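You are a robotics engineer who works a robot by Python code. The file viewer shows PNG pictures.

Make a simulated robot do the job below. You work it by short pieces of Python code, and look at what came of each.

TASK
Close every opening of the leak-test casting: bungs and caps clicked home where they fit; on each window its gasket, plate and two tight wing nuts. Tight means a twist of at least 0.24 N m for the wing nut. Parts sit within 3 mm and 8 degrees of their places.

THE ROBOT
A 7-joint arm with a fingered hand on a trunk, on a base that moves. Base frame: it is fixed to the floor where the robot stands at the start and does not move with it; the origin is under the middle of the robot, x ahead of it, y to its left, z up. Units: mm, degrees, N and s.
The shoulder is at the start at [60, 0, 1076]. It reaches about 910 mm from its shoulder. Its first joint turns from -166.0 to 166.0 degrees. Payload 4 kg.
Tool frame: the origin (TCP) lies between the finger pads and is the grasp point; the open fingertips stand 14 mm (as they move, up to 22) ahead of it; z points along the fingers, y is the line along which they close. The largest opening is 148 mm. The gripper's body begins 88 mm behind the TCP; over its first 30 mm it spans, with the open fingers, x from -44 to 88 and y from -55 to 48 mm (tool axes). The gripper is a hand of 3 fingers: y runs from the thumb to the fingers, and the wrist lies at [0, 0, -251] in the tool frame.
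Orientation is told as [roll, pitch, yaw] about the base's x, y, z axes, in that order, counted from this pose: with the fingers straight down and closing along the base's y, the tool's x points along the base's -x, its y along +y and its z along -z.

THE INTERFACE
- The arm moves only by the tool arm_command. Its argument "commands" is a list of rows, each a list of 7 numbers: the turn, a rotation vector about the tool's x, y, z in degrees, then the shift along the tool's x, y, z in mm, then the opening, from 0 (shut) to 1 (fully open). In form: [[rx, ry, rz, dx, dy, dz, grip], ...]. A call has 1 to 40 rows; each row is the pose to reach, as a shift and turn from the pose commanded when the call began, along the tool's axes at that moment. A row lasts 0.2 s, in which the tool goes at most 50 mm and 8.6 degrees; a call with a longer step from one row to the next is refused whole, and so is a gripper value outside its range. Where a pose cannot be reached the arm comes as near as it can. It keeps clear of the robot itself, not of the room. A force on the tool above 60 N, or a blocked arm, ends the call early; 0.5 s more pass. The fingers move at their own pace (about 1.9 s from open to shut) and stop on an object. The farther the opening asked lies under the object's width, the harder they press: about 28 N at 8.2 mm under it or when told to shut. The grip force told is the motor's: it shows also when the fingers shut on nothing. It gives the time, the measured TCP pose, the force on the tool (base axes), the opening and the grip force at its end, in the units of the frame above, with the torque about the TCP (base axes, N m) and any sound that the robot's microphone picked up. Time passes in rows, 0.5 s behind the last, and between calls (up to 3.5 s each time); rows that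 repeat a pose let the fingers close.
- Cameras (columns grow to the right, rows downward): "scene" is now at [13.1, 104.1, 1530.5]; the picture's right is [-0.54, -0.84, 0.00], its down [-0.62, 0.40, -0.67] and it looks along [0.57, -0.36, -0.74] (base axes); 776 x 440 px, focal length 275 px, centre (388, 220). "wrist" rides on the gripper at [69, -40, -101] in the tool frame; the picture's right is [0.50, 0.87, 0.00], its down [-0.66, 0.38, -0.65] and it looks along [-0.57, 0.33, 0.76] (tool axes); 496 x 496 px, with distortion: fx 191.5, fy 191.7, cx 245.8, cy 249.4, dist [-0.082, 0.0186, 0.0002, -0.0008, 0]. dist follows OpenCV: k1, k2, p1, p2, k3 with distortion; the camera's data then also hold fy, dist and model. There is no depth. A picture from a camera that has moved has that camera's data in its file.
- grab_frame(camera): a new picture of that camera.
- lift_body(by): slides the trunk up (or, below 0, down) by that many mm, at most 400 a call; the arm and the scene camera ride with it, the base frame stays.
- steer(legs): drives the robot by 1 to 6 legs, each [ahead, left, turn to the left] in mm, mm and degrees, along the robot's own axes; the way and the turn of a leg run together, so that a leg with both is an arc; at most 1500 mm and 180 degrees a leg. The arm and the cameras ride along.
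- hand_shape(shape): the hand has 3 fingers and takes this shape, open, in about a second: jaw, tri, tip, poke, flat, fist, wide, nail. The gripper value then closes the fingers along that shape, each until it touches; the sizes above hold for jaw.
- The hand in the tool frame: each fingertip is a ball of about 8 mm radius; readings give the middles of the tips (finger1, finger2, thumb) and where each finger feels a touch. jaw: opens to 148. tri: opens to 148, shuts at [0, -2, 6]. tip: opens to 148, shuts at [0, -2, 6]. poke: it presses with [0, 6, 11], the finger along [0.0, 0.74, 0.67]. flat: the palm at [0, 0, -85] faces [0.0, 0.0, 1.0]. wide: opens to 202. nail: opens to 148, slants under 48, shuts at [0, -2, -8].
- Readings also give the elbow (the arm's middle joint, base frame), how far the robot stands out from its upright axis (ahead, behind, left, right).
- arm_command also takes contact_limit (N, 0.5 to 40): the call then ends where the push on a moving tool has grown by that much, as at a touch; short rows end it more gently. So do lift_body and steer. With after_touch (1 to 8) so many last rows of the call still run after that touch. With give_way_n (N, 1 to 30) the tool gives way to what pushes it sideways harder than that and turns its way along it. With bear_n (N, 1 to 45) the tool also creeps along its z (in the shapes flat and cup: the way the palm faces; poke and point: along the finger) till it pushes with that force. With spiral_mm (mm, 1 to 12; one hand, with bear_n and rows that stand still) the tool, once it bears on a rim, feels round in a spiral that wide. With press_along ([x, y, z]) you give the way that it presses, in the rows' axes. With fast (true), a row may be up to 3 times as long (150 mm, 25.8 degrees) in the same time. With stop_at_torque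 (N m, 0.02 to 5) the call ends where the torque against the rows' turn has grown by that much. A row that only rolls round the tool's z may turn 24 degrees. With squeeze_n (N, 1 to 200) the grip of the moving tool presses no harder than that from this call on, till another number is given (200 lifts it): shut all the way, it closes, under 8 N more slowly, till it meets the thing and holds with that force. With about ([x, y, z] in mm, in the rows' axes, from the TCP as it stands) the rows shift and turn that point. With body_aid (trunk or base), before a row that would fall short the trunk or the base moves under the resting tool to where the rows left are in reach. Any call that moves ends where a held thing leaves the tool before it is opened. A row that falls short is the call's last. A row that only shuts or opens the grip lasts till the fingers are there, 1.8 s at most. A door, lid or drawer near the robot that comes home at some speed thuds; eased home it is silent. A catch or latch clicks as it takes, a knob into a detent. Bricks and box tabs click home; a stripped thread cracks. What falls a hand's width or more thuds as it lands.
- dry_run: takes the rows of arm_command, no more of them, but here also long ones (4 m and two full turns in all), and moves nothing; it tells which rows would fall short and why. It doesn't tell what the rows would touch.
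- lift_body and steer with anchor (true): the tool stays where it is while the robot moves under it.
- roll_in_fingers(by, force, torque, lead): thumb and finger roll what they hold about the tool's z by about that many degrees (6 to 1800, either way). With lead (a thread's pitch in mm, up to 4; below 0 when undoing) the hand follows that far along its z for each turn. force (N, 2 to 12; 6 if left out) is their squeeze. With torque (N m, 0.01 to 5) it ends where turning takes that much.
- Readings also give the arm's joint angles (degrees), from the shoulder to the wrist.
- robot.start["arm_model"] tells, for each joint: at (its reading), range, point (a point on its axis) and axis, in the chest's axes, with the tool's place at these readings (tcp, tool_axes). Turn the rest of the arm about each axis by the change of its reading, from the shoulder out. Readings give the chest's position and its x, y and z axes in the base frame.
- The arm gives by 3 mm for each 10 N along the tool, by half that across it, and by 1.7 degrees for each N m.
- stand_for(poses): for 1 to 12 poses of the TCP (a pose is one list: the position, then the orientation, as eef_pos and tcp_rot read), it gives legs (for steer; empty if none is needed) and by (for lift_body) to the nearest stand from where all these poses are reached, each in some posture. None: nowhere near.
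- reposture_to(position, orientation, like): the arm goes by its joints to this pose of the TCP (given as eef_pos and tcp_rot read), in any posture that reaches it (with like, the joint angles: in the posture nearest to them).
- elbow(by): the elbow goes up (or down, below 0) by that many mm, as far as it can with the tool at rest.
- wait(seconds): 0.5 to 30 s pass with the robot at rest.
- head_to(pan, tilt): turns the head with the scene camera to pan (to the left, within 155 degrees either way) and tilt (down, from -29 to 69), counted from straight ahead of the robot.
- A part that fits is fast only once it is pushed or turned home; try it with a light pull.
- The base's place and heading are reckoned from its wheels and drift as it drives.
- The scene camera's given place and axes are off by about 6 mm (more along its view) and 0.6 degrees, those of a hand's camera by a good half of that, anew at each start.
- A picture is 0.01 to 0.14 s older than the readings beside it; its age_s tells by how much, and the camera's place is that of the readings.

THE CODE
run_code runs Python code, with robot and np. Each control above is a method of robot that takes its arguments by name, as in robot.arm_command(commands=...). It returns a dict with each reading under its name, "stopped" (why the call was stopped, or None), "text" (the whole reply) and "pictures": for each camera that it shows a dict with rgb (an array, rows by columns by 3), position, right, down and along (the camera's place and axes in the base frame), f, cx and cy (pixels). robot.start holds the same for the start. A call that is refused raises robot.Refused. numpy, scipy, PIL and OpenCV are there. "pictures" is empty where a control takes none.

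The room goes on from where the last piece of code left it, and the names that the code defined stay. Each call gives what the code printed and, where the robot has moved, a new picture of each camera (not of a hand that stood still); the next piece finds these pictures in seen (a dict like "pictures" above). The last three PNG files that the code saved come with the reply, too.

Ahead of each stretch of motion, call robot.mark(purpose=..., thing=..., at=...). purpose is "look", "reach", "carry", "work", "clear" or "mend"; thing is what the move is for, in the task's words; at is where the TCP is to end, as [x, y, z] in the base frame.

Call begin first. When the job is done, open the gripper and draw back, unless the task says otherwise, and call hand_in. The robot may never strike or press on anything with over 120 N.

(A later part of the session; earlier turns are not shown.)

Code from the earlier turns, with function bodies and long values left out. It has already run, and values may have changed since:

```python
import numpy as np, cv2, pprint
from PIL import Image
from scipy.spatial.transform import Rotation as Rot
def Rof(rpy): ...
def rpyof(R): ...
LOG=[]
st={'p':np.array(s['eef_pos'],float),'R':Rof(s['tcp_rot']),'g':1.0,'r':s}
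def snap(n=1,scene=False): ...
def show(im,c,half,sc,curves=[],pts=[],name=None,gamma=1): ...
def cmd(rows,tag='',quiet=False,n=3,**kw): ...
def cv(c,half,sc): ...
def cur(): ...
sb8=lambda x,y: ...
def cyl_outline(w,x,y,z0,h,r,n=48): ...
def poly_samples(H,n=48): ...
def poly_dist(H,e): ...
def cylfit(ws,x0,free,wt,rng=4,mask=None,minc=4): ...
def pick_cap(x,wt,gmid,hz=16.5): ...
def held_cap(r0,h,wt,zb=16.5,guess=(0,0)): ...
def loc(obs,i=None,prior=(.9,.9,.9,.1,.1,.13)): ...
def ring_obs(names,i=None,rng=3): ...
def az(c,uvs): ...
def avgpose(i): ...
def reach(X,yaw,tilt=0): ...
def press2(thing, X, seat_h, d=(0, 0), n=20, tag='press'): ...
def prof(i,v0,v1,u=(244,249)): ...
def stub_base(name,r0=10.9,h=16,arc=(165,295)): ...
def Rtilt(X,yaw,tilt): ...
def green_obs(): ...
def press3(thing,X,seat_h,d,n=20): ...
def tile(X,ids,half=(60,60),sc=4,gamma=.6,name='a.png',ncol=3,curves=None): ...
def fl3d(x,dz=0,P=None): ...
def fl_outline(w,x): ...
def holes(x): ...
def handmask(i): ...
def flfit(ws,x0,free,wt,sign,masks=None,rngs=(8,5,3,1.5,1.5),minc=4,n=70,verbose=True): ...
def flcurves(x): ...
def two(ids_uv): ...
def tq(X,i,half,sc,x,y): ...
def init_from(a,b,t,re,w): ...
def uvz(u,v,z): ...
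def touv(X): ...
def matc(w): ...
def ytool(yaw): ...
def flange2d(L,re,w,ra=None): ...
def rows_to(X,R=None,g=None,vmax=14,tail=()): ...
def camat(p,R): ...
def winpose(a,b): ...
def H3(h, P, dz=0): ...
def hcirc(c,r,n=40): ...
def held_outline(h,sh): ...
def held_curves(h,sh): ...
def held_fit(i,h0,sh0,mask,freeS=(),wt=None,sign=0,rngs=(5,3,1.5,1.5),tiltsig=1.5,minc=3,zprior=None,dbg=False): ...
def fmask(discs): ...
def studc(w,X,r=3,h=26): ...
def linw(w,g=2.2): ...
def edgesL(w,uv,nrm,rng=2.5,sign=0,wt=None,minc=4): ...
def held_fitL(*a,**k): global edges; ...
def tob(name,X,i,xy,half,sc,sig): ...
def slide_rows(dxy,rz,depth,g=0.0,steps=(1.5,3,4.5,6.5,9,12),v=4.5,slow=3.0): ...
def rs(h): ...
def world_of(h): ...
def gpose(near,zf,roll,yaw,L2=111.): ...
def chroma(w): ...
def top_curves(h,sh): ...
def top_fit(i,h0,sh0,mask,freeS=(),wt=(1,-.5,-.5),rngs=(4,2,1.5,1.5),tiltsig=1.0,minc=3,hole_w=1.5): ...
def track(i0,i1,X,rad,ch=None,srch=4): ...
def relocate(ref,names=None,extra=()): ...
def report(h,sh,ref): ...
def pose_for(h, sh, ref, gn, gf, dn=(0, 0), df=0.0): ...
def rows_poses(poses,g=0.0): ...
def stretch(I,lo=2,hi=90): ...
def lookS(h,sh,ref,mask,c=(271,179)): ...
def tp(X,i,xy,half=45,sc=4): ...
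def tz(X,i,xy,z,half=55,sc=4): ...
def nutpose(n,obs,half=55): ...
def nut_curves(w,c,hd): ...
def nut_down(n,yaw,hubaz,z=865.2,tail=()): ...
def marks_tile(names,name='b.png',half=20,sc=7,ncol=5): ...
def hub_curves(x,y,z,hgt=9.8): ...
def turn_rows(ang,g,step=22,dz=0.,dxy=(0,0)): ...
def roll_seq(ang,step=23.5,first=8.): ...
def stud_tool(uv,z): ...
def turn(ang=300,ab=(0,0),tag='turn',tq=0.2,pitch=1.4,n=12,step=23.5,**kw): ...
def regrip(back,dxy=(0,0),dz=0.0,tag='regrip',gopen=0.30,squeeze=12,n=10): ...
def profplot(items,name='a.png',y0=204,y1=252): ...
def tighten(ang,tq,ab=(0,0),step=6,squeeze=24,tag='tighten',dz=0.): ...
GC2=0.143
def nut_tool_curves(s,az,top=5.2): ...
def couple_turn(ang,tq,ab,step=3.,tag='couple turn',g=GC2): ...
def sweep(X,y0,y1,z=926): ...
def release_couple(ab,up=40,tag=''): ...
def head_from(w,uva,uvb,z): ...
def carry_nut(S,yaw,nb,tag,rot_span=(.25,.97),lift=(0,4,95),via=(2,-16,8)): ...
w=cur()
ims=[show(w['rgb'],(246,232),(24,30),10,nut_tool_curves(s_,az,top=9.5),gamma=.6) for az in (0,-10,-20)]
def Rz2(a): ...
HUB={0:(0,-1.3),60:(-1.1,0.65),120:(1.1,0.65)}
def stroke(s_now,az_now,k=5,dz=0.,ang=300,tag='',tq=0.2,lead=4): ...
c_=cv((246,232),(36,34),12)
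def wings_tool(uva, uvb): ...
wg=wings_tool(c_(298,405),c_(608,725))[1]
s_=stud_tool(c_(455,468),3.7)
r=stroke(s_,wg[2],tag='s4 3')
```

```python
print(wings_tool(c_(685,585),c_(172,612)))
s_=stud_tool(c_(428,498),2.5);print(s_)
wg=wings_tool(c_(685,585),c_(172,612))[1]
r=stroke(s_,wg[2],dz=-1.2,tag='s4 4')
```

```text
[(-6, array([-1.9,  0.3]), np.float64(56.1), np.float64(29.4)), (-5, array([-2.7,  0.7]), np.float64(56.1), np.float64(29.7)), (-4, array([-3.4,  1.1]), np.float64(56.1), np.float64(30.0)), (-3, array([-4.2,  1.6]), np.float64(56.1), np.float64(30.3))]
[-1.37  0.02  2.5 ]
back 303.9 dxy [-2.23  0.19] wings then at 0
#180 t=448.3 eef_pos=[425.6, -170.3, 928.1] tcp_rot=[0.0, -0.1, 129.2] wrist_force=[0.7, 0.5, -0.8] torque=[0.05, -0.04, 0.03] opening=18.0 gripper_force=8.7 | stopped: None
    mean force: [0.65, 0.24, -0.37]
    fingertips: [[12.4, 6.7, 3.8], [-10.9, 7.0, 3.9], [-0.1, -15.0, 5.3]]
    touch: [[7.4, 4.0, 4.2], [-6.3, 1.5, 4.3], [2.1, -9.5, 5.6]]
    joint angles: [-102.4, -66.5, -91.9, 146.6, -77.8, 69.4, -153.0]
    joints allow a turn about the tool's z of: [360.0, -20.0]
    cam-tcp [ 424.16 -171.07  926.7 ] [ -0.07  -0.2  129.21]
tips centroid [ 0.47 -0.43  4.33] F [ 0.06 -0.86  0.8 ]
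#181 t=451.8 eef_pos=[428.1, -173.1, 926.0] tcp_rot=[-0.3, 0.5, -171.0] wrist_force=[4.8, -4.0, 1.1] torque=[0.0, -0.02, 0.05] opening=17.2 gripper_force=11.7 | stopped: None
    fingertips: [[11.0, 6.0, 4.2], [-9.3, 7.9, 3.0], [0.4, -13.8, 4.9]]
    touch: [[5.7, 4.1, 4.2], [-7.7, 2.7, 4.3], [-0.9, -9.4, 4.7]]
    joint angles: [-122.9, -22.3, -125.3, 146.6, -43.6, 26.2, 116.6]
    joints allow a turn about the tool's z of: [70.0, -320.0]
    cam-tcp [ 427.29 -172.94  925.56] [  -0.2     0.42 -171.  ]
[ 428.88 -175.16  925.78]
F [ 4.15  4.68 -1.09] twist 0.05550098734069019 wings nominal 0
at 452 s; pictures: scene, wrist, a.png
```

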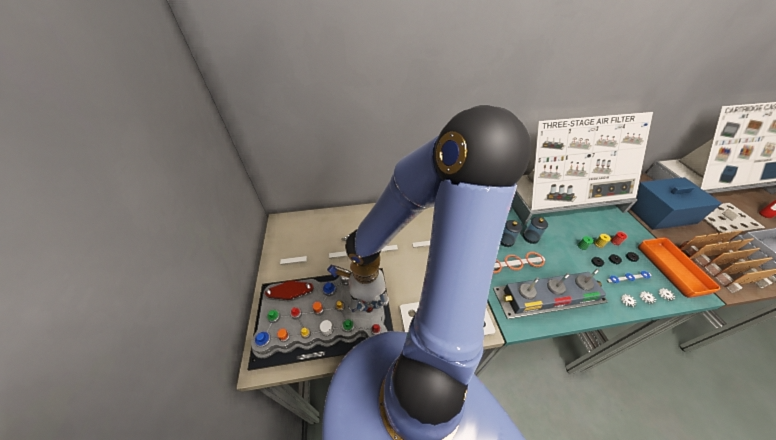

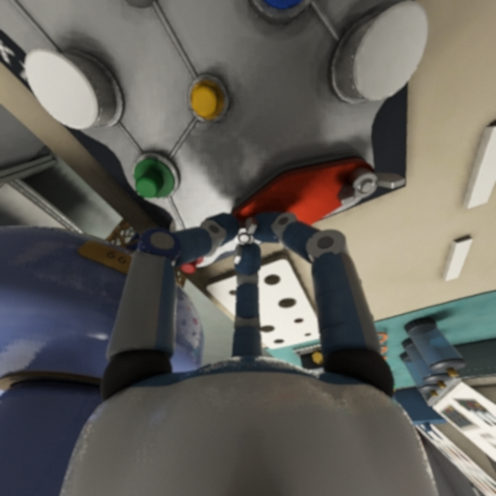

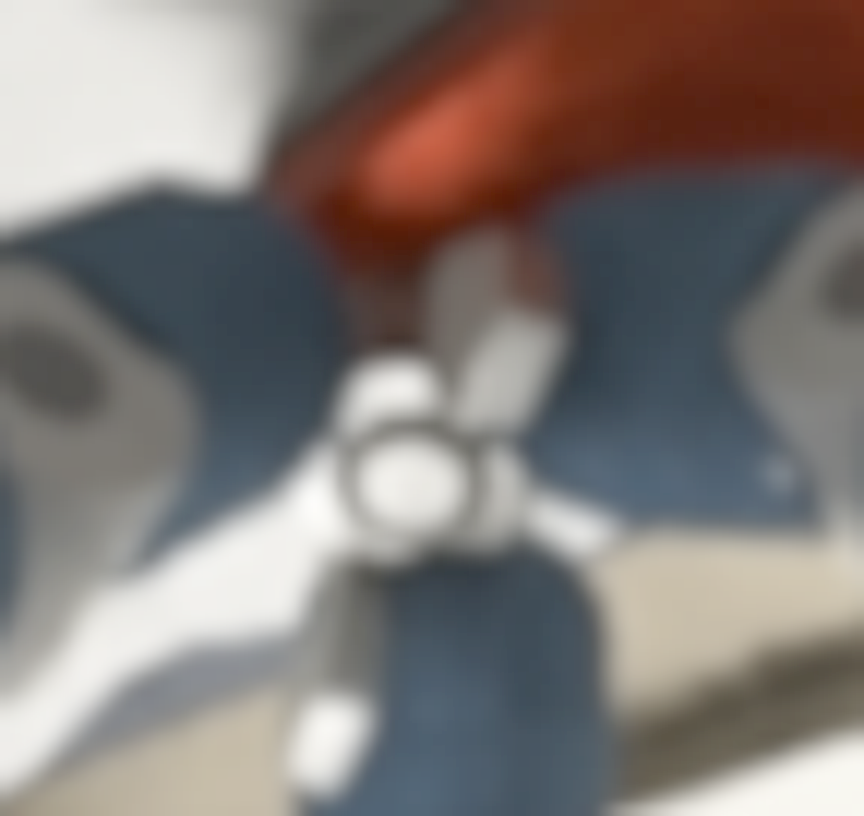

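```python
wg=wings_tool(c_(510,372),c_(330,745));print(wg)
s_=stud_tool(c_(412,485),2.6);print(s_)
print(LOG[166]['r']['fingertips'],LOG[167]['r']['fingertips'],LOG[167]['r']['touch'])
M=np.array([7.9,-4.6])
def couple_regrip(s_now,az_now,maxback=320,dz=0.,tag='',aim=103,gopen=0.30):
    F=st['R'].T@np.array(st['r']['wrist_force']);s0=np.array(s_now[:2])+0.15*F[:2]
    back=(aim-az_now)%180
    while back+180<=maxback: back+=180
    d=s0-Rz2(-back)@M;print('back',back,'centre',s0,'end',d)
    rows=[[0,0,0,0,0,0,gopen]]
    if back>30:
        sq=roll_seq(-back)
        rows+=[[0,0,a,float(s0[0]),float(s0[1]),float(dz),gopen] for a in sq[:-1]]
    else:
        rows+=[[0,0,float(-back*k/4),float(d[0]*k/4),float(d[1]*k/4),float(dz),gopen] for k in (1,2,3)]
    rows+=[[0,0,float(-back),float(d[0]),float(d[1]),float(dz),gopen-.04],[0,0,float(-back),float(d[0]),float(d[1]),float(dz),GC2]]
    r=cmd(rows,'couple '+tag,n=10,squeeze_n=200);w=cur()
    show(w['rgb'],(248,230),(36,32),12,nut_tool_curves(np.r_[M,4.2],aim,top=5.5),gamma=.6,name='b.png');return r
r=couple_regrip(s_,wg[1][2]-180,dz=-1.5,tag='s4')
```

```text
[(-6, array([-0.6, -1.4]), np.float64(170.4), np.float64(29.2)), (-5, array([-1.3, -1. ]), np.float64(170.4), np.float64(29.5)), (-4, array([-2. , -0.6]), np.float64(170.4), np.float64(29.8)), (-3, array([-2.7, -0.2]), np.float64(170.4), np.float64(30.1))]
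[-1.06 -1.26  2.6 ]
[[15.8, 9.6, 6.0], [-16.5, 9.9, 5.8], [-0.3, -18.7, 6.5]] [[19.6, 9.4, 7.3], [-16.5, 9.9, 5.8], [0.5, -18.4, 6.2]] [[15.3, 9.8, 6.7], None, [4.2, -22.3, -1.3]]
back 292.6 centre [-0.44 -0.56] end [-7.72 -6.08]
#182 t=457.1 eef_pos=[423.1, -168.4, 929.3] tcp_rot=[0.1, -0.4, 117.8] wrist_force=[0.2, 1.1, -0.5] torque=[0.0, 0.0, -0.01] opening=37.4 gripper_force=0.1 | stopped: None
    fingertips: [[18.9, 10.8, 3.2], [-18.7, 9.6, 3.5], [-0.4, -22.9, 3.3]]
    touch: [-, -, [7.4, -20.4, 4.2]]
    joint angles: [-102.8, -66.1, -91.8, 146.8, -77.5, 69.1, -141.2]
    out of reach, approached as far as the arm can: row 15 (row 15: joint 4 at its end (1 is at the shoulder); short by 6.0 mm and 4.0 degrees)
    joints allow a turn about the tool's z of: [360.0, -30.0]
    cam-tcp [ 422.84 -166.08  928.31] [  0.06  -0.3  117.87]
at 457 s; pictures: scene, wrist, b.png
```

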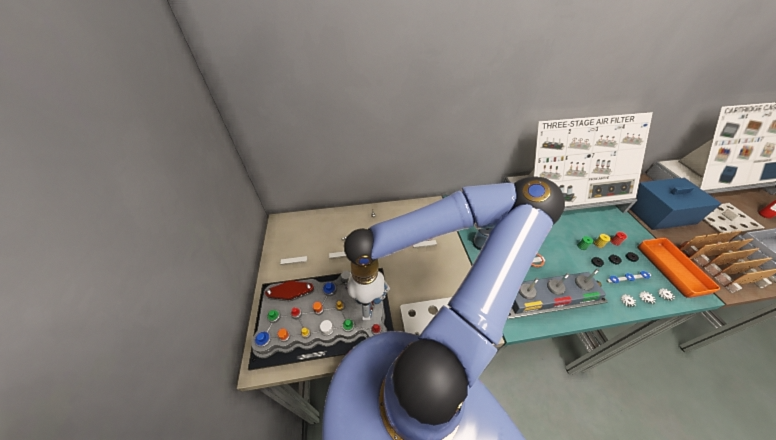

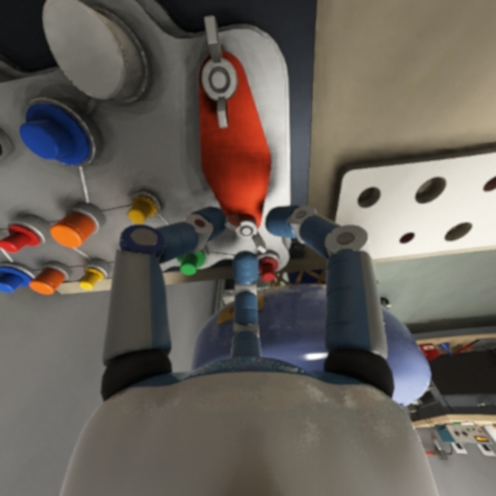

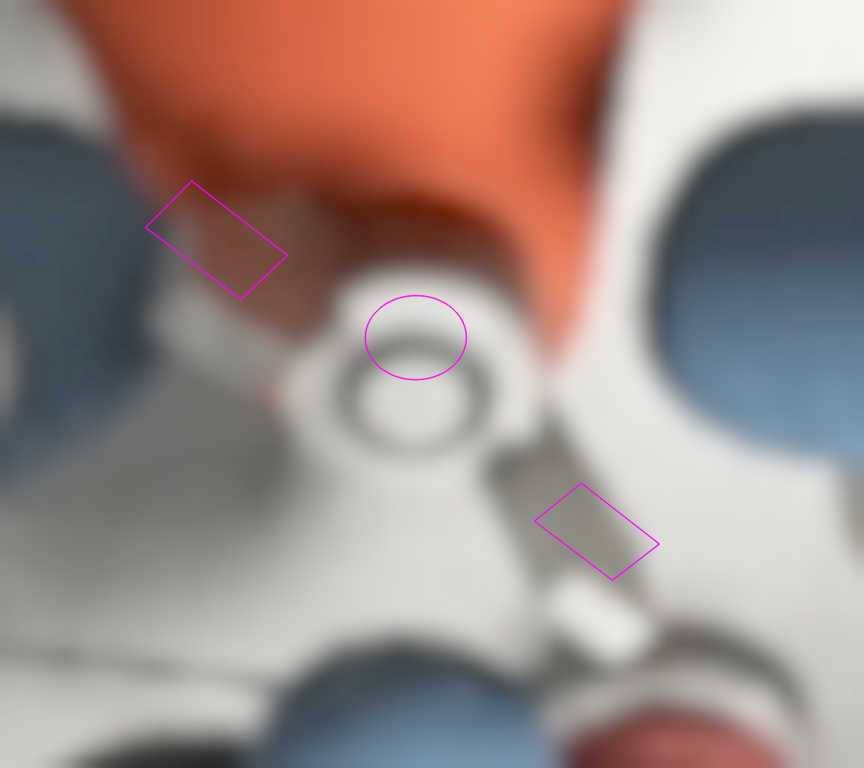

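```python
w=cur();c2=cv((248,230),(36,32),12)
for z in (4.5,5.5,6.5): print(stud_tool(c2(415,400),z))
print(wings_tool(c2(210,340),c2(600,620)))
for i in (166,168,169,170,182): print(i,LOG[i]['tag'],LOG[i]['r']['opening'],LOG[i]['r']['fingertips'])
print(robot.dry_run(commands=[[0,0,0,0,0,0,.2]])['text'])
p,R=LOG[-1]['p'],LOG[-1]['R'];print(p+np.array(LOG[-1]['r']['fingertips'])@R.T)
print(st['p'],rpyof(st['R']))
cs=marks_tile(['s4','D','G','B','c','a','H','C','s3','d'])
```

```text
[ 3.92 -2.29  4.5 ]
[ 3.31 -1.92  5.5 ]
[ 2.69 -1.55  6.5 ]
[(-6, array([ 5.3, -3.2]), np.float64(102.1), np.float64(28.9)), (-5, array([ 4.7, -2.8]), np.float64(102.1), np.float64(29.2)), (-4, array([ 4. , -2.4]), np.float64(102.1), np.float64(29.5)), (-3, array([ 3.3, -2. ]), np.float64(102.1), np.float64(29.8))]
166 couple n3 22.2 [[15.8, 9.6, 6.0], [-16.5, 9.9, 5.8], [-0.3, -18.7, 6.5]]
168 clear nut n3 38.7 [[24.1, 12.9, 5.8], [-24.8, 14.4, 5.7], [0.0, -27.6, 5.6]]
169 hover nut n4 38.7 [[24.1, 12.9, 5.8], [-24.8, 14.4, 5.7], [0.0, -27.6, 5.6]]
170 down nut n4 38.7 [[24.1, 12.9, 5.8], [-24.8, 14.4, 5.7], [0.0, -27.6, 5.6]]
182 couple s4 37.4 [[18.9, 10.8, 3.2], [-18.7, 9.6, 3.5], [-0.4, -22.9, 3.3]]
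every row is in reach
fingertips at the last pose, as now bent (base frame): [[422.0, -190.0, 925.0], [406.0, -157.0, 925.0], [443.0, -158.0, 924.0]]
[[ 422.35 -190.14  925.99]
 [ 405.87 -156.32  925.95]
 [ 443.15 -157.35  925.96]]
[ 424.19 -169.35  928.8 ] [  0.08  -0.35 117.54]
at 457 s; pictures: scene, wrist, b.png
```

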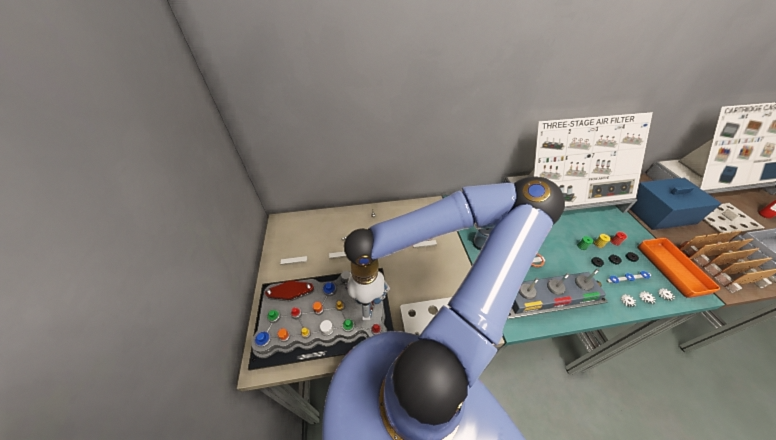

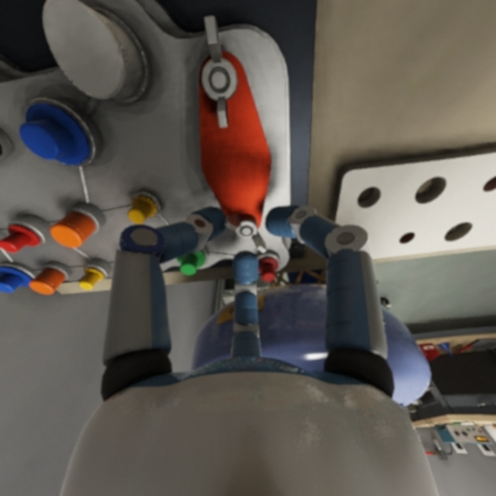

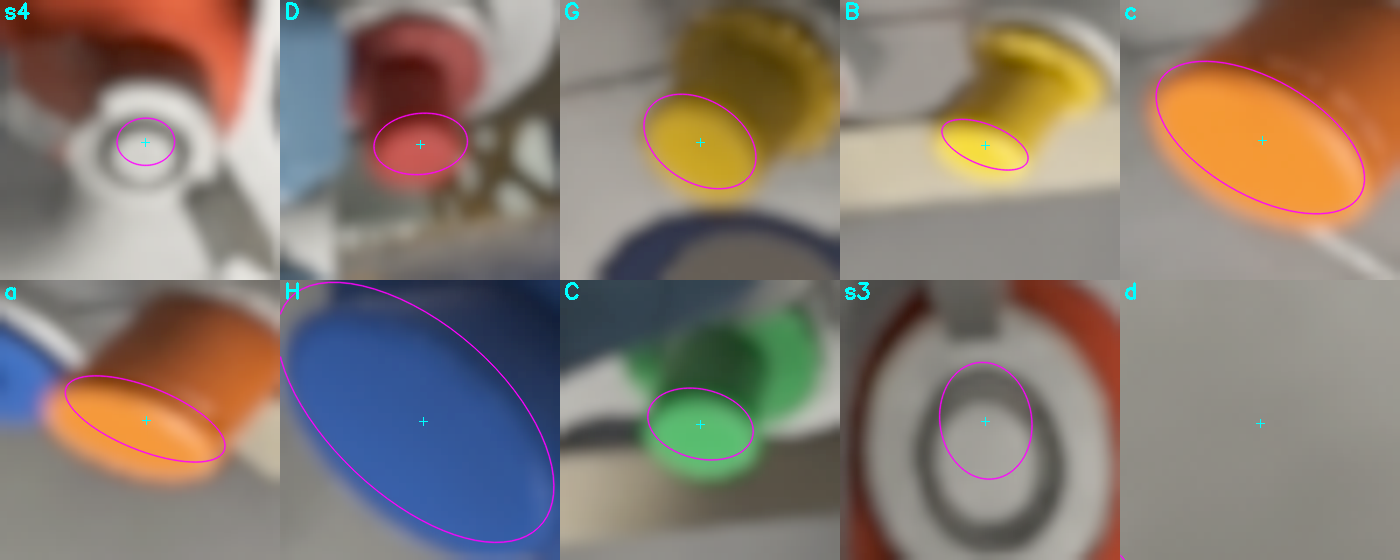

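```python
s0=np.array([4.5,-2.6])
def about_rows(rows,ab):
    out=[]
    for q in rows:
        Rq=Rot.from_rotvec(q[:3],degrees=True).as_matrix();a3=np.r_[ab[:2],0.]
        out.append(list(q[:3])+[float(x) for x in a3+np.array(q[3:6])-Rq@a3]+[q[6]])
    return out
rows=[[0,0,0,0,0,0,GC2]]
for k,f in enumerate([0,.12,.35,.65,.9,1,1]):
    a=8.4*(k+1);so=s0+(M-s0)*f;d=s0-Rz2(a)@so      # TCP shift, with the stud at so in the turned tool
    rows.append([0,0,a,float(d[0]),float(d[1]),-0.5*f,GC2])
print(robot.dry_run(commands=rows)['text'])
r=cmd(rows,'couple s4 start',n=12,stop_at_torque=0.2);w=cur()
show(w['rgb'],(248,230),(36,32),12,nut_tool_curves(np.r_[M,4.2],90,top=6),gamma=.6,name='b.png')
```

```text
every row is in reach
fingertips at the last pose, as now bent (base frame): [[409.0, -173.0, 925.0], [429.0, -142.0, 925.0], [447.0, -173.0, 924.0]]
#183 t=459.6 eef_pos=[427.2, -162.4, 927.8] tcp_rot=[0.5, -0.1, 58.8] wrist_force=[-0.2, 0.6, 1.0] torque=[-0.01, -0.07, 0.07] opening=22.1 gripper_force=2.6 | stopped: None
    fingertips: [[16.0, 7.4, 5.7], [-15.1, 9.5, 4.4], [-0.2, -17.3, 4.8]]
    touch: [[10.6, 7.0, 5.9], -, [7.2, -18.2, 4.1]]
    joint angles: [-105.4, -58.6, -95.2, 146.0, -74.5, 61.6, -83.2]
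    joints allow a turn about the tool's z of: [300.0, -90.0]
    cam-tcp [ 427.65 -161.27  928.22] [ 0.46  0.09 58.88]
at 460 s; pictures: scene, wrist, b.png
```

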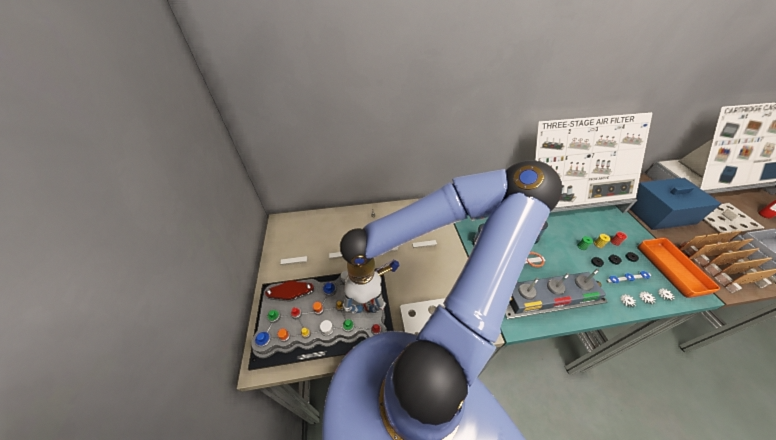

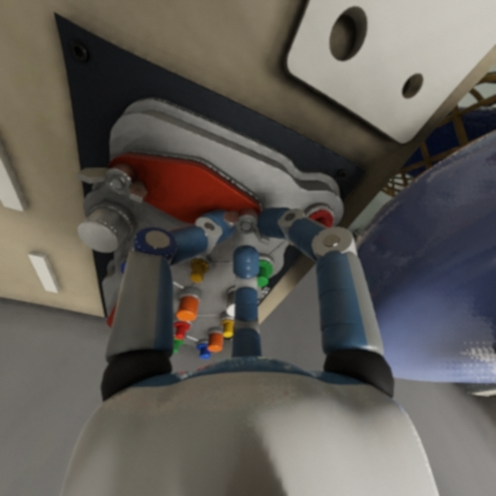

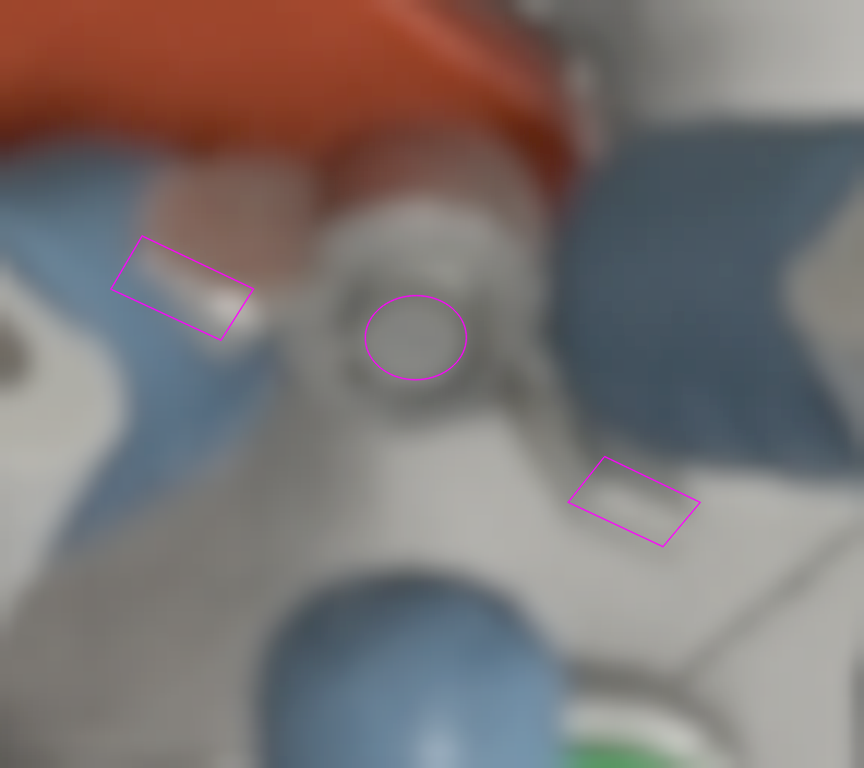

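```python
def twist(r,ab):
    R=Rof(r['tcp_rot']);F=R.T@np.array(r.get('mean_force',r['wrist_force']));return -((R.T@np.array(r['torque']))[2]-(ab[0]*F[1]-ab[1]*F[0])/1000),F
def couple_run(ang,tq,ab=M,step=8.4,tag='couple run'):
    n=int(ang/step);rows=[[0,0,float(step*k),0,0,float(1.25*step*k/360),GC2] for k in range(1,n+1)]
    d=robot.dry_run(commands=about_rows(rows,ab))['text']
    if not d.startswith('every'): print(d);return
    R0=st['R'].copy();y0=rpyof(R0)[2]
    r=cmd(rows,tag,n=14,about=[float(ab[0]),float(ab[1]),0.],stop_at_torque=tq);w=cur()
    print('turned',(y0-rpyof(st['R'])[2])%360,'twist,F',twist(r,ab))
    show(w['rgb'],(248,230),(36,32),12,nut_tool_curves(np.r_[ab,4.2],90,top=6),gamma=.6,name='b.png');return r
r=couple_run(228,0.15,tag='couple run s4')
```

```text
#184 t=465.5 eef_pos=[421.6, -177.2, 926.0] tcp_rot=[-0.4, -0.2, -167.8] wrist_force=[-2.5, -1.4, 0.8] torque=[0.02, 0.01, 0.08] opening=21.0 gripper_force=1.1 | stopped: None
    fingertips: [[16.0, 8.8, 6.2], [-14.7, 7.8, 4.9], [-0.7, -17.6, 6.4]]
    touch: [[9.4, 9.4, 6.4], -, [5.9, -18.3, 1.8]]
    joint angles: [-121.0, -22.2, -124.9, 146.9, -42.5, 26.7, 111.0]
    joints allow a turn about the tool's z of: [80.0, -310.0]
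    cam-tcp [ 422.27 -176.74  926.81] [  -0.47   -0.11 -167.77]
turned 226.62334559361713 twist,F (np.float64(0.07401326064880874), array([-2.74,  0.83, -0.8 ]))
at 465 s; pictures: scene, wrist, b.png
```

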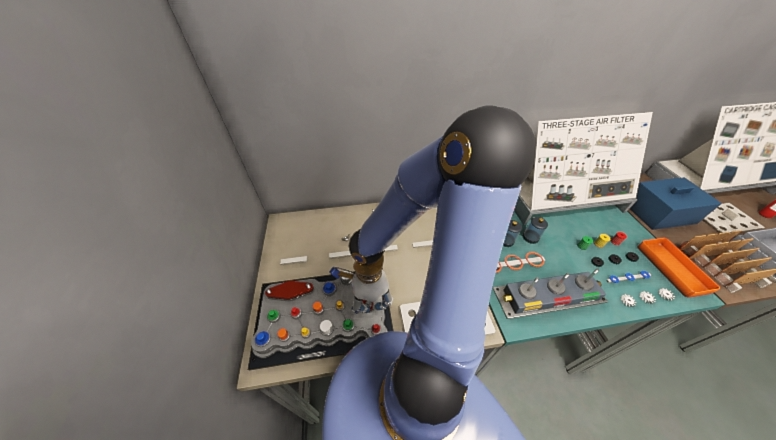

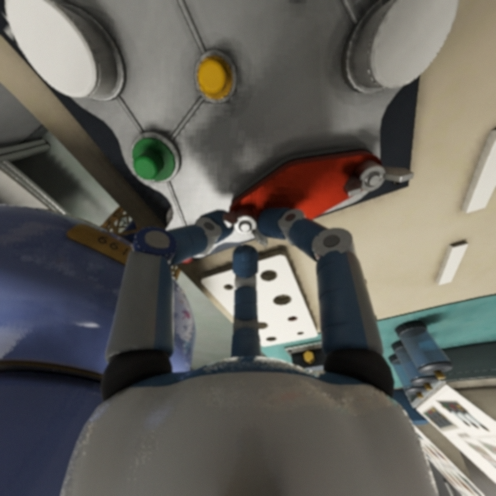

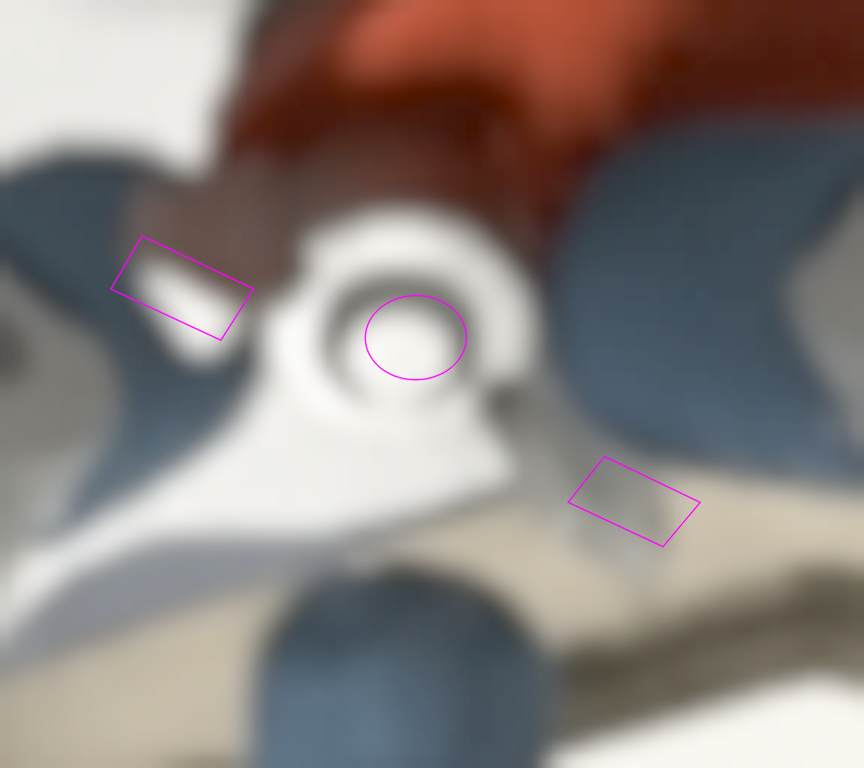

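```python
s_=stud_tool(c2(398,355),3.0);print(s_)
r=couple_regrip(s_,92,maxback=200,dz=-1.0,tag='s4 b')
print(r['fingertips'],r['touch'],twist(r,M))
ok=(not r['stopped']) and 'out of reach' not in r['text'] and r['opening']<24 and np.linalg.norm(r['wrist_force'])<4
Image.open('b.png').save('a.png')
if ok: r=couple_run(190,0.19,tag='couple run s4 b')
```

```text
[ 7.08 -5.28  3.  ]
back 191 centre [ 6.67 -5.15] end [ 13.55 -11.17]
#185 t=470.2 eef_pos=[431.9, -164.3, 929.7] tcp_rot=[0.5, 0.2, 23.0] wrist_force=[0.7, -2.2, 2.0] torque=[-0.03, -0.03, 0.04] opening=20.1 gripper_force=4.0 | stopped: None
    fingertips: [[10.6, 7.3, 4.1], [-6.2, 2.4, 1.1], [-0.4, -16.9, 4.8]]
    touch: [[6.8, 3.7, 5.5], -, [1.9, -11.8, 6.7]]
    joint angles: [-105.4, -54.6, -96.6, 145.3, -72.0, 57.9, -50.0]
    joints allow a turn about the tool's z of: [270.0, -130.0]
    cam-tcp [ 431.03 -162.    927.51] [ 0.32  0.26 23.09]
[[10.6, 7.3, 4.1], [-6.2, 2.4, 1.1], [-0.4, -16.9, 4.8]] [[6.8, 3.7, 5.5], None, [1.9, -11.8, 6.7]] (np.float64(0.023001301034724), array([ 0.22, -2.28, -2.02]))
#186 t=472.9 eef_pos=[436.7, -175.7, 928.9] tcp_rot=[-0.1, 0.4, -53.5] wrist_force=[-0.3, -1.4, 1.9] torque=[0.02, 0.01, 0.13] opening=20.8 gripper_force=0.5 | stopped: stopped in row 10: the torque grew by the amount asked; the commanded pose is now the measured one
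    fingertips: [[18.5, 8.5, 6.8], [-14.7, 8.3, 5.9], [-0.4, -16.9, 4.8]]
    touch: [[13.4, 7.7, 6.9], -, [5.6, -21.4, 0.3]]
    joint angles: [-106.9, -42.4, -104.2, 144.2, -65.1, 45.8, 18.0]
    joints allow a turn about the tool's z of: [190.0, -200.0]
    stopped in row 10: the torque grew by the amount asked; the commanded pose is now the measured one
    cam-tcp [ 437.2  -176.76  929.17] [ -0.08   0.39 -53.62]
turned 76.60772380719268 twist,F (np.float64(0.11725699224164929), array([-0.93, -1.08, -1.9 ]))
at 473 s; pictures: scene, wrist, a.png, b.png
```

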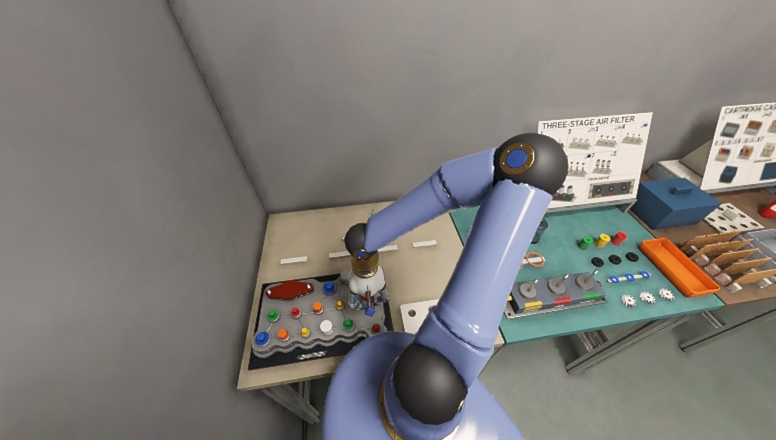

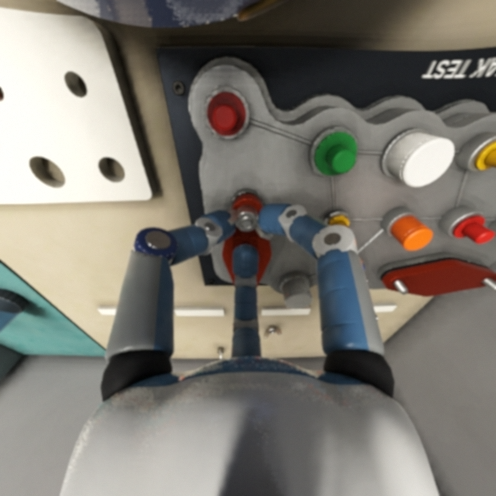

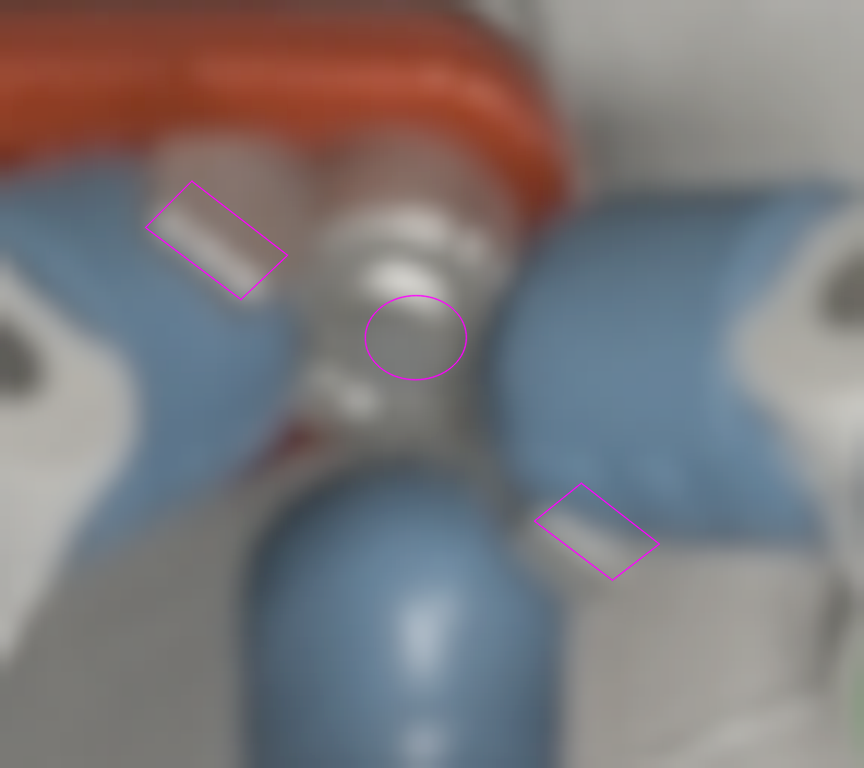

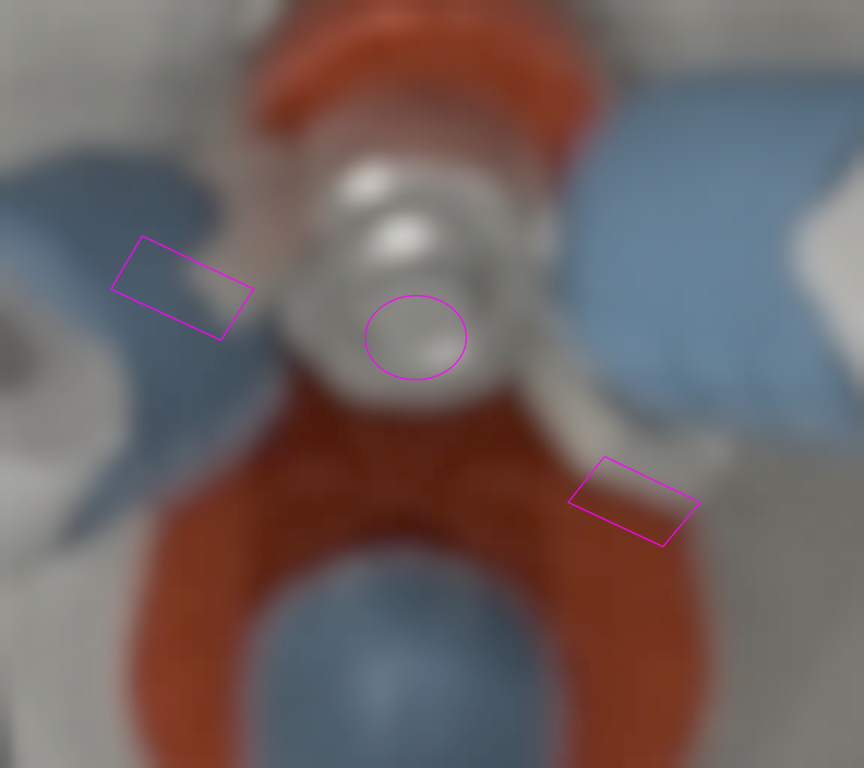

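```python
r=couple_turn(60,0.21,(8.0,-4.8),tag='couple turn s4')
print(twist(r,(8.0,-4.8)))
```

```text
#187 t=475.1 eef_pos=[437.0, -179.7, 929.9] tcp_rot=[0.1, 0.5, -66.7] wrist_force=[0.1, -2.3, 1.7] torque=[0.07, 0.03, 0.19] opening=21.0 gripper_force=0.1 | stopped: stopped in row 5: the torque grew by the amount asked; the commanded pose is now the measured one
    fingertips: [[22.3, 6.9, 7.2], [-14.7, 8.3, 5.9], [-0.4, -16.9, 4.8]]
    touch: [[16.1, 8.3, 7.3], -, [5.4, -21.2, -0.4]]
    joint angles: [-107.0, -40.1, -105.7, 144.1, -63.0, 43.4, 28.5]
    joints allow a turn about the tool's z of: [180.0, -210.0]
    stopped in row 5: the torque grew by the amount asked; the commanded pose is now the measured one
    cam-tcp [ 437.02 -178.42  929.99] [  0.12   0.58 -66.7 ]
['touch: [[16.1, 8.3, 7.3], -, [5.4, -21.2, -0.4]]', 'stopped in row 5: the torque grew by the amount asked; the commanded pose is now the measured one']
turned [-0.31  0.14 13.14]
twist on the nut 0.173 F tool [-2.14 -0.8  -1.72]
(np.float64(0.17308355179647478), array([-2.14, -0.81, -1.72]))
at 475 s; pictures: scene, wrist, a.png
```

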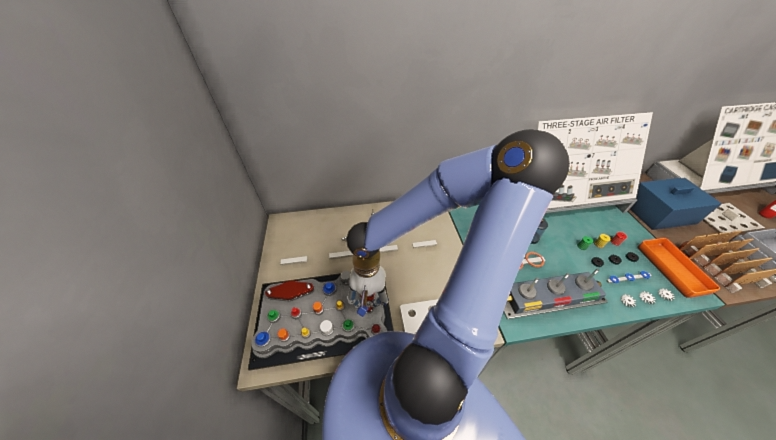

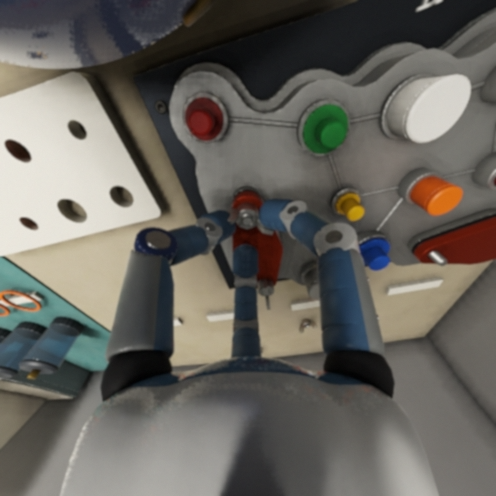

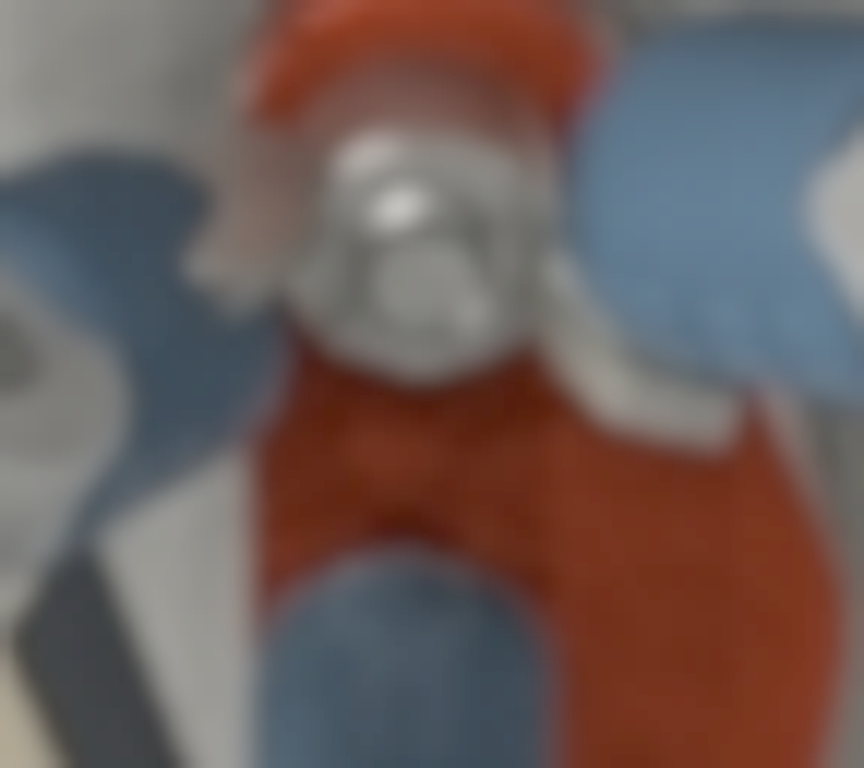

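```python
w=snap(20);ims=[]
for i,az in((184,92),(186,84),(187,77)):
    ims.append(show(LOG[i]['w']['rgb'],(248,224),(30,26),8,[],gamma=.8))
ims=[np.clip((I.astype(float)-60)*1.7,0,255).astype(np.uint8) for I in ims]
Image.fromarray(np.hstack(ims)).save('a.png')
for i in (165,166,167,186,187): print(i,LOG[i]['r']['text'],'\n')
```

```text
165 t: 396.5
eef_pos: [507.9, -198.8, 929.0]
tcp_rot: [0.1, -0.3, 66.8]
wrist_force: [2.8, 3.6, 1.2]
torque: [-0.01, 0.09, 0.16]
opening: 17.4
gripper_force: 15.0
shape: jaw
fingertips: [[17.6, 6.1, 4.5], [-5.8, 2.4, 0.9], [-0.6, -13.1, 5.2]]
touch: [[11.9, 4.3, 6.6], [-1.5, 4.0, 8.2], [5.3, -13.6, 2.1]]
joint angles: [-108.7, -61.3, -99.9, 130.2, -72.6, 64.6, -104.7]
elbow: [296.8, -412.6, 1308.5]
joints allow a turn about the tool's z of: [310.0, -70.0]
trunk travel left (down, up): [-586.0, 4.0]
robot x, y, heading: [110.2, -141.6, -0.1]
stands out: [458.0, 353.0, 310.0, 352.0]
chest position: [108.7, -142.4, 1150.3]
chest axes: [[1.0, -0.0033, -0.0002], [0.0033, 1.0, -0.0004], [0.0002, 0.0004, 1.0]]
head pan, tilt: [-32.7, 47.8]
stopped in row 12: the torque grew by the amount asked; the commanded pose is now the measured one 

166 t: 397.6
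eef_pos: [503.6, -195.7, 928.7]
tcp_rot: [0.2, -0.1, 72.4]
wrist_force: [-0.6, 0.3, -0.9]
torque: [-0.01, -0.01, -0.01]
opening: 22.2
gripper_force: 0.0
shape: jaw
fingertips: [[15.8, 9.6, 6.0], [-16.5, 9.9, 5.8], [-0.3, -18.7, 6.5]]
joint angles: [-108.8, -61.7, -99.5, 131.0, -72.9, 65.1, -108.9]
elbow: [297.9, -414.5, 1306.3]
joints allow a turn about the tool's z of: [320.0, -60.0]
trunk travel left (down, up): [-586.0, 4.0]
robot x, y, heading: [110.3, -141.5, -0.1]
stands out: [457.0, 353.0, 310.0, 352.0]
chest position: [108.5, -142.7, 1150.3]
chest axes: [[1.0, -0.0029, 0.0], [0.0029, 1.0, 0.0], [0.0, 0.0, 1.0]]
head pan, tilt: [-32.7, 47.8] 

167 t: 400.0
eef_pos: [507.2, -193.4, 928.6]
tcp_rot: [0.2, -0.1, 50.0]
wrist_force: [1.4, 2.4, 1.1]
torque: [-0.05, 0.03, 0.29]
opening: 22.8
gripper_force: 0.1
shape: jaw
fingertips: [[19.6, 9.4, 7.3], [-16.5, 9.9, 5.8], [0.5, -18.4, 6.2]]
touch: [[15.3, 9.8, 6.7], -, [4.2, -22.3, -1.3]]
joint angles: [-110.1, -58.7, -101.5, 130.2, -70.9, 62.1, -87.7]
elbow: [302.1, -404.8, 1319.5]
joints allow a turn about the tool's z of: [290.0, -90.0]
trunk travel left (down, up): [-586.0, 4.0]
robot x, y, heading: [110.2, -141.5, -0.1]
stands out: [453.0, 353.0, 310.0, 343.0]
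chest position: [108.7, -142.5, 1150.3]
chest axes: [[1.0, -0.003, -0.0002], [0.003, 1.0, -0.0002], [0.0002, 0.0002, 1.0]]
head pan, tilt: [-32.7, 47.8]
stopped in row 9: the torque grew by the amount asked; the commanded pose is now the measured one 

186 t: 472.9
eef_pos: [436.7, -175.7, 928.9]
tcp_rot: [-0.1, 0.4, -53.5]
wrist_force: [-0.3, -1.4, 1.9]
torque: [0.02, 0.01, 0.13]
opening: 20.8
gripper_force: 0.5
shape: jaw
fingertips: [[18.5, 8.5, 6.8], [-14.7, 8.3, 5.9], [-0.4, -16.9, 4.8]]
touch: [[13.4, 7.7, 6.9], -, [5.6, -21.4, 0.3]]
joint angles: [-106.9, -42.4, -104.2, 144.2, -65.1, 45.8, 18.0]
elbow: [268.4, -356.3, 1396.4]
joints allow a turn about the tool's z of: [190.0, -200.0]
trunk travel left (down, up): [-587.0, 3.0]
robot x, y, heading: [110.2, -141.5, -0.1]
stands out: [387.0, 353.0, 310.0, 310.0]
chest position: [108.6, -142.4, 1152.2]
chest axes: [[1.0, -0.0027, -0.0001], [0.0027, 1.0, 0.0001], [0.0001, -0.0001, 1.0]]
head pan, tilt: [-32.7, 47.8]
stopped in row 10: the torque grew by the amount asked; the commanded pose is now the measured one 

187 t: 475.1
eef_pos: [437.0, -179.7, 929.9]
tcp_rot: [0.1, 0.5, -66.7]
wrist_force: [0.1, -2.3, 1.7]
torque: [0.07, 0.03, 0.19]
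opening: 21.0
gripper_force: 0.1
shape: jaw
fingertips: [[22.3, 6.9, 7.2], [-14.7, 8.3, 5.9], [-0.4, -16.9, 4.8]]
touch: [[16.1, 8.3, 7.3], -, [5.4, -21.2, -0.4]]
joint angles: [-107.0, -40.1, -105.7, 144.1, -63.0, 43.4, 28.5]
elbow: [264.5, -346.2, 1405.5]
joints allow a turn about the tool's z of: [180.0, -210.0]
trunk travel left (down, up): [-587.0, 3.0]
robot x, y, heading: [105.4, -141.9, -0.1]
stands out: [385.0, 353.0, 310.0, 310.0]
chest position: [108.5, -142.5, 1152.2]
chest axes: [[1.0, -0.0026, 0.0], [0.0026, 1.0, 0.0002], [0.0, -0.0002, 1.0]]
head pan, tilt: [-32.7, 47.8]
stopped in row 5: the torque grew by the amount asked; the commanded pose is now the measured one
at 475 s; pictures: a.png
```

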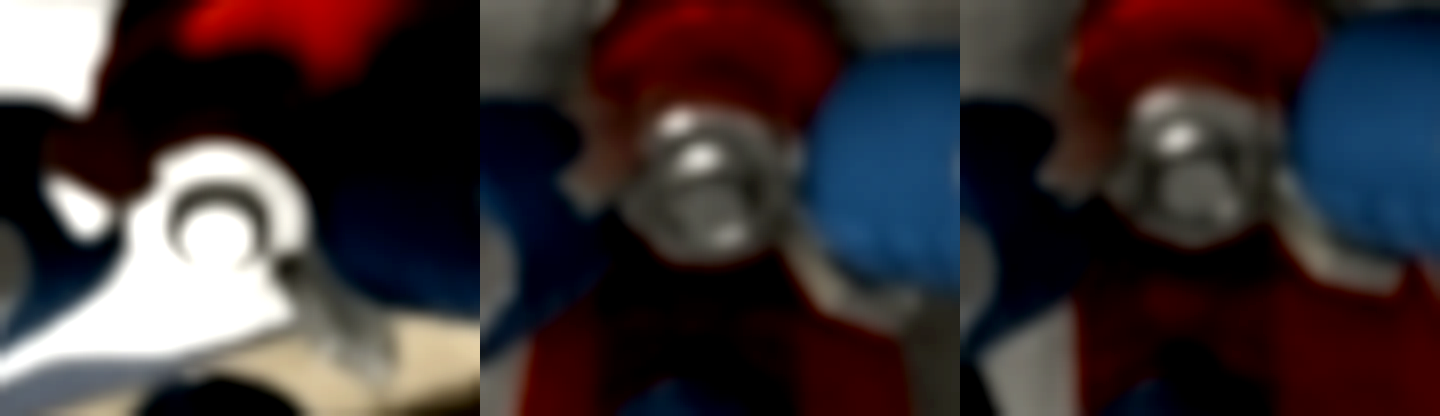

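```python
ab=(9.0,-5.2)
rows=[[0,0,2.5,0,0,0.3,GC2],[0,0,5,0,0,0.6,GC2]]+[[0,0,5,0,0,0.6,GC2]]*3
r=cmd(rows,'hold twist s4',n=14,about=[ab[0],ab[1],0.]);print(twist(r,ab),r.get('mean_force'))
w=cur();show(w['rgb'],(248,230),(36,32),12,[],gamma=.6,name='a.png')
```

```text
#188 t=476.1 eef_pos=[436.7, -180.3, 930.0] tcp_rot=[0.1, 0.7, -71.3] wrist_force=[2.0, -5.5, 4.0] torque=[0.11, 0.05, 0.35] opening=21.2 gripper_force=0.2 | stopped: None
    mean force: [1.17, -5.4, 3.25]
    fingertips: [[23.3, 6.1, 7.5], [-14.7, 8.3, 5.9], [-0.4, -16.9, 4.8]]
    touch: [[17.8, 7.7, 7.9], -, [5.4, -22.2, -1.3]]
    joint angles: [-107.0, -39.3, -106.4, 144.2, -62.3, 42.5, 32.1]
    joints allow a turn about the tool's z of: [170.0, -220.0]
    cam-tcp [ 436.78 -180.38  929.07] [  0.06   0.73 -71.22]
(np.float64(0.3206909606419538), array([-5.8 ,  0.14, -4.07])) None
at 476 s; pictures: scene, wrist, a.png
```

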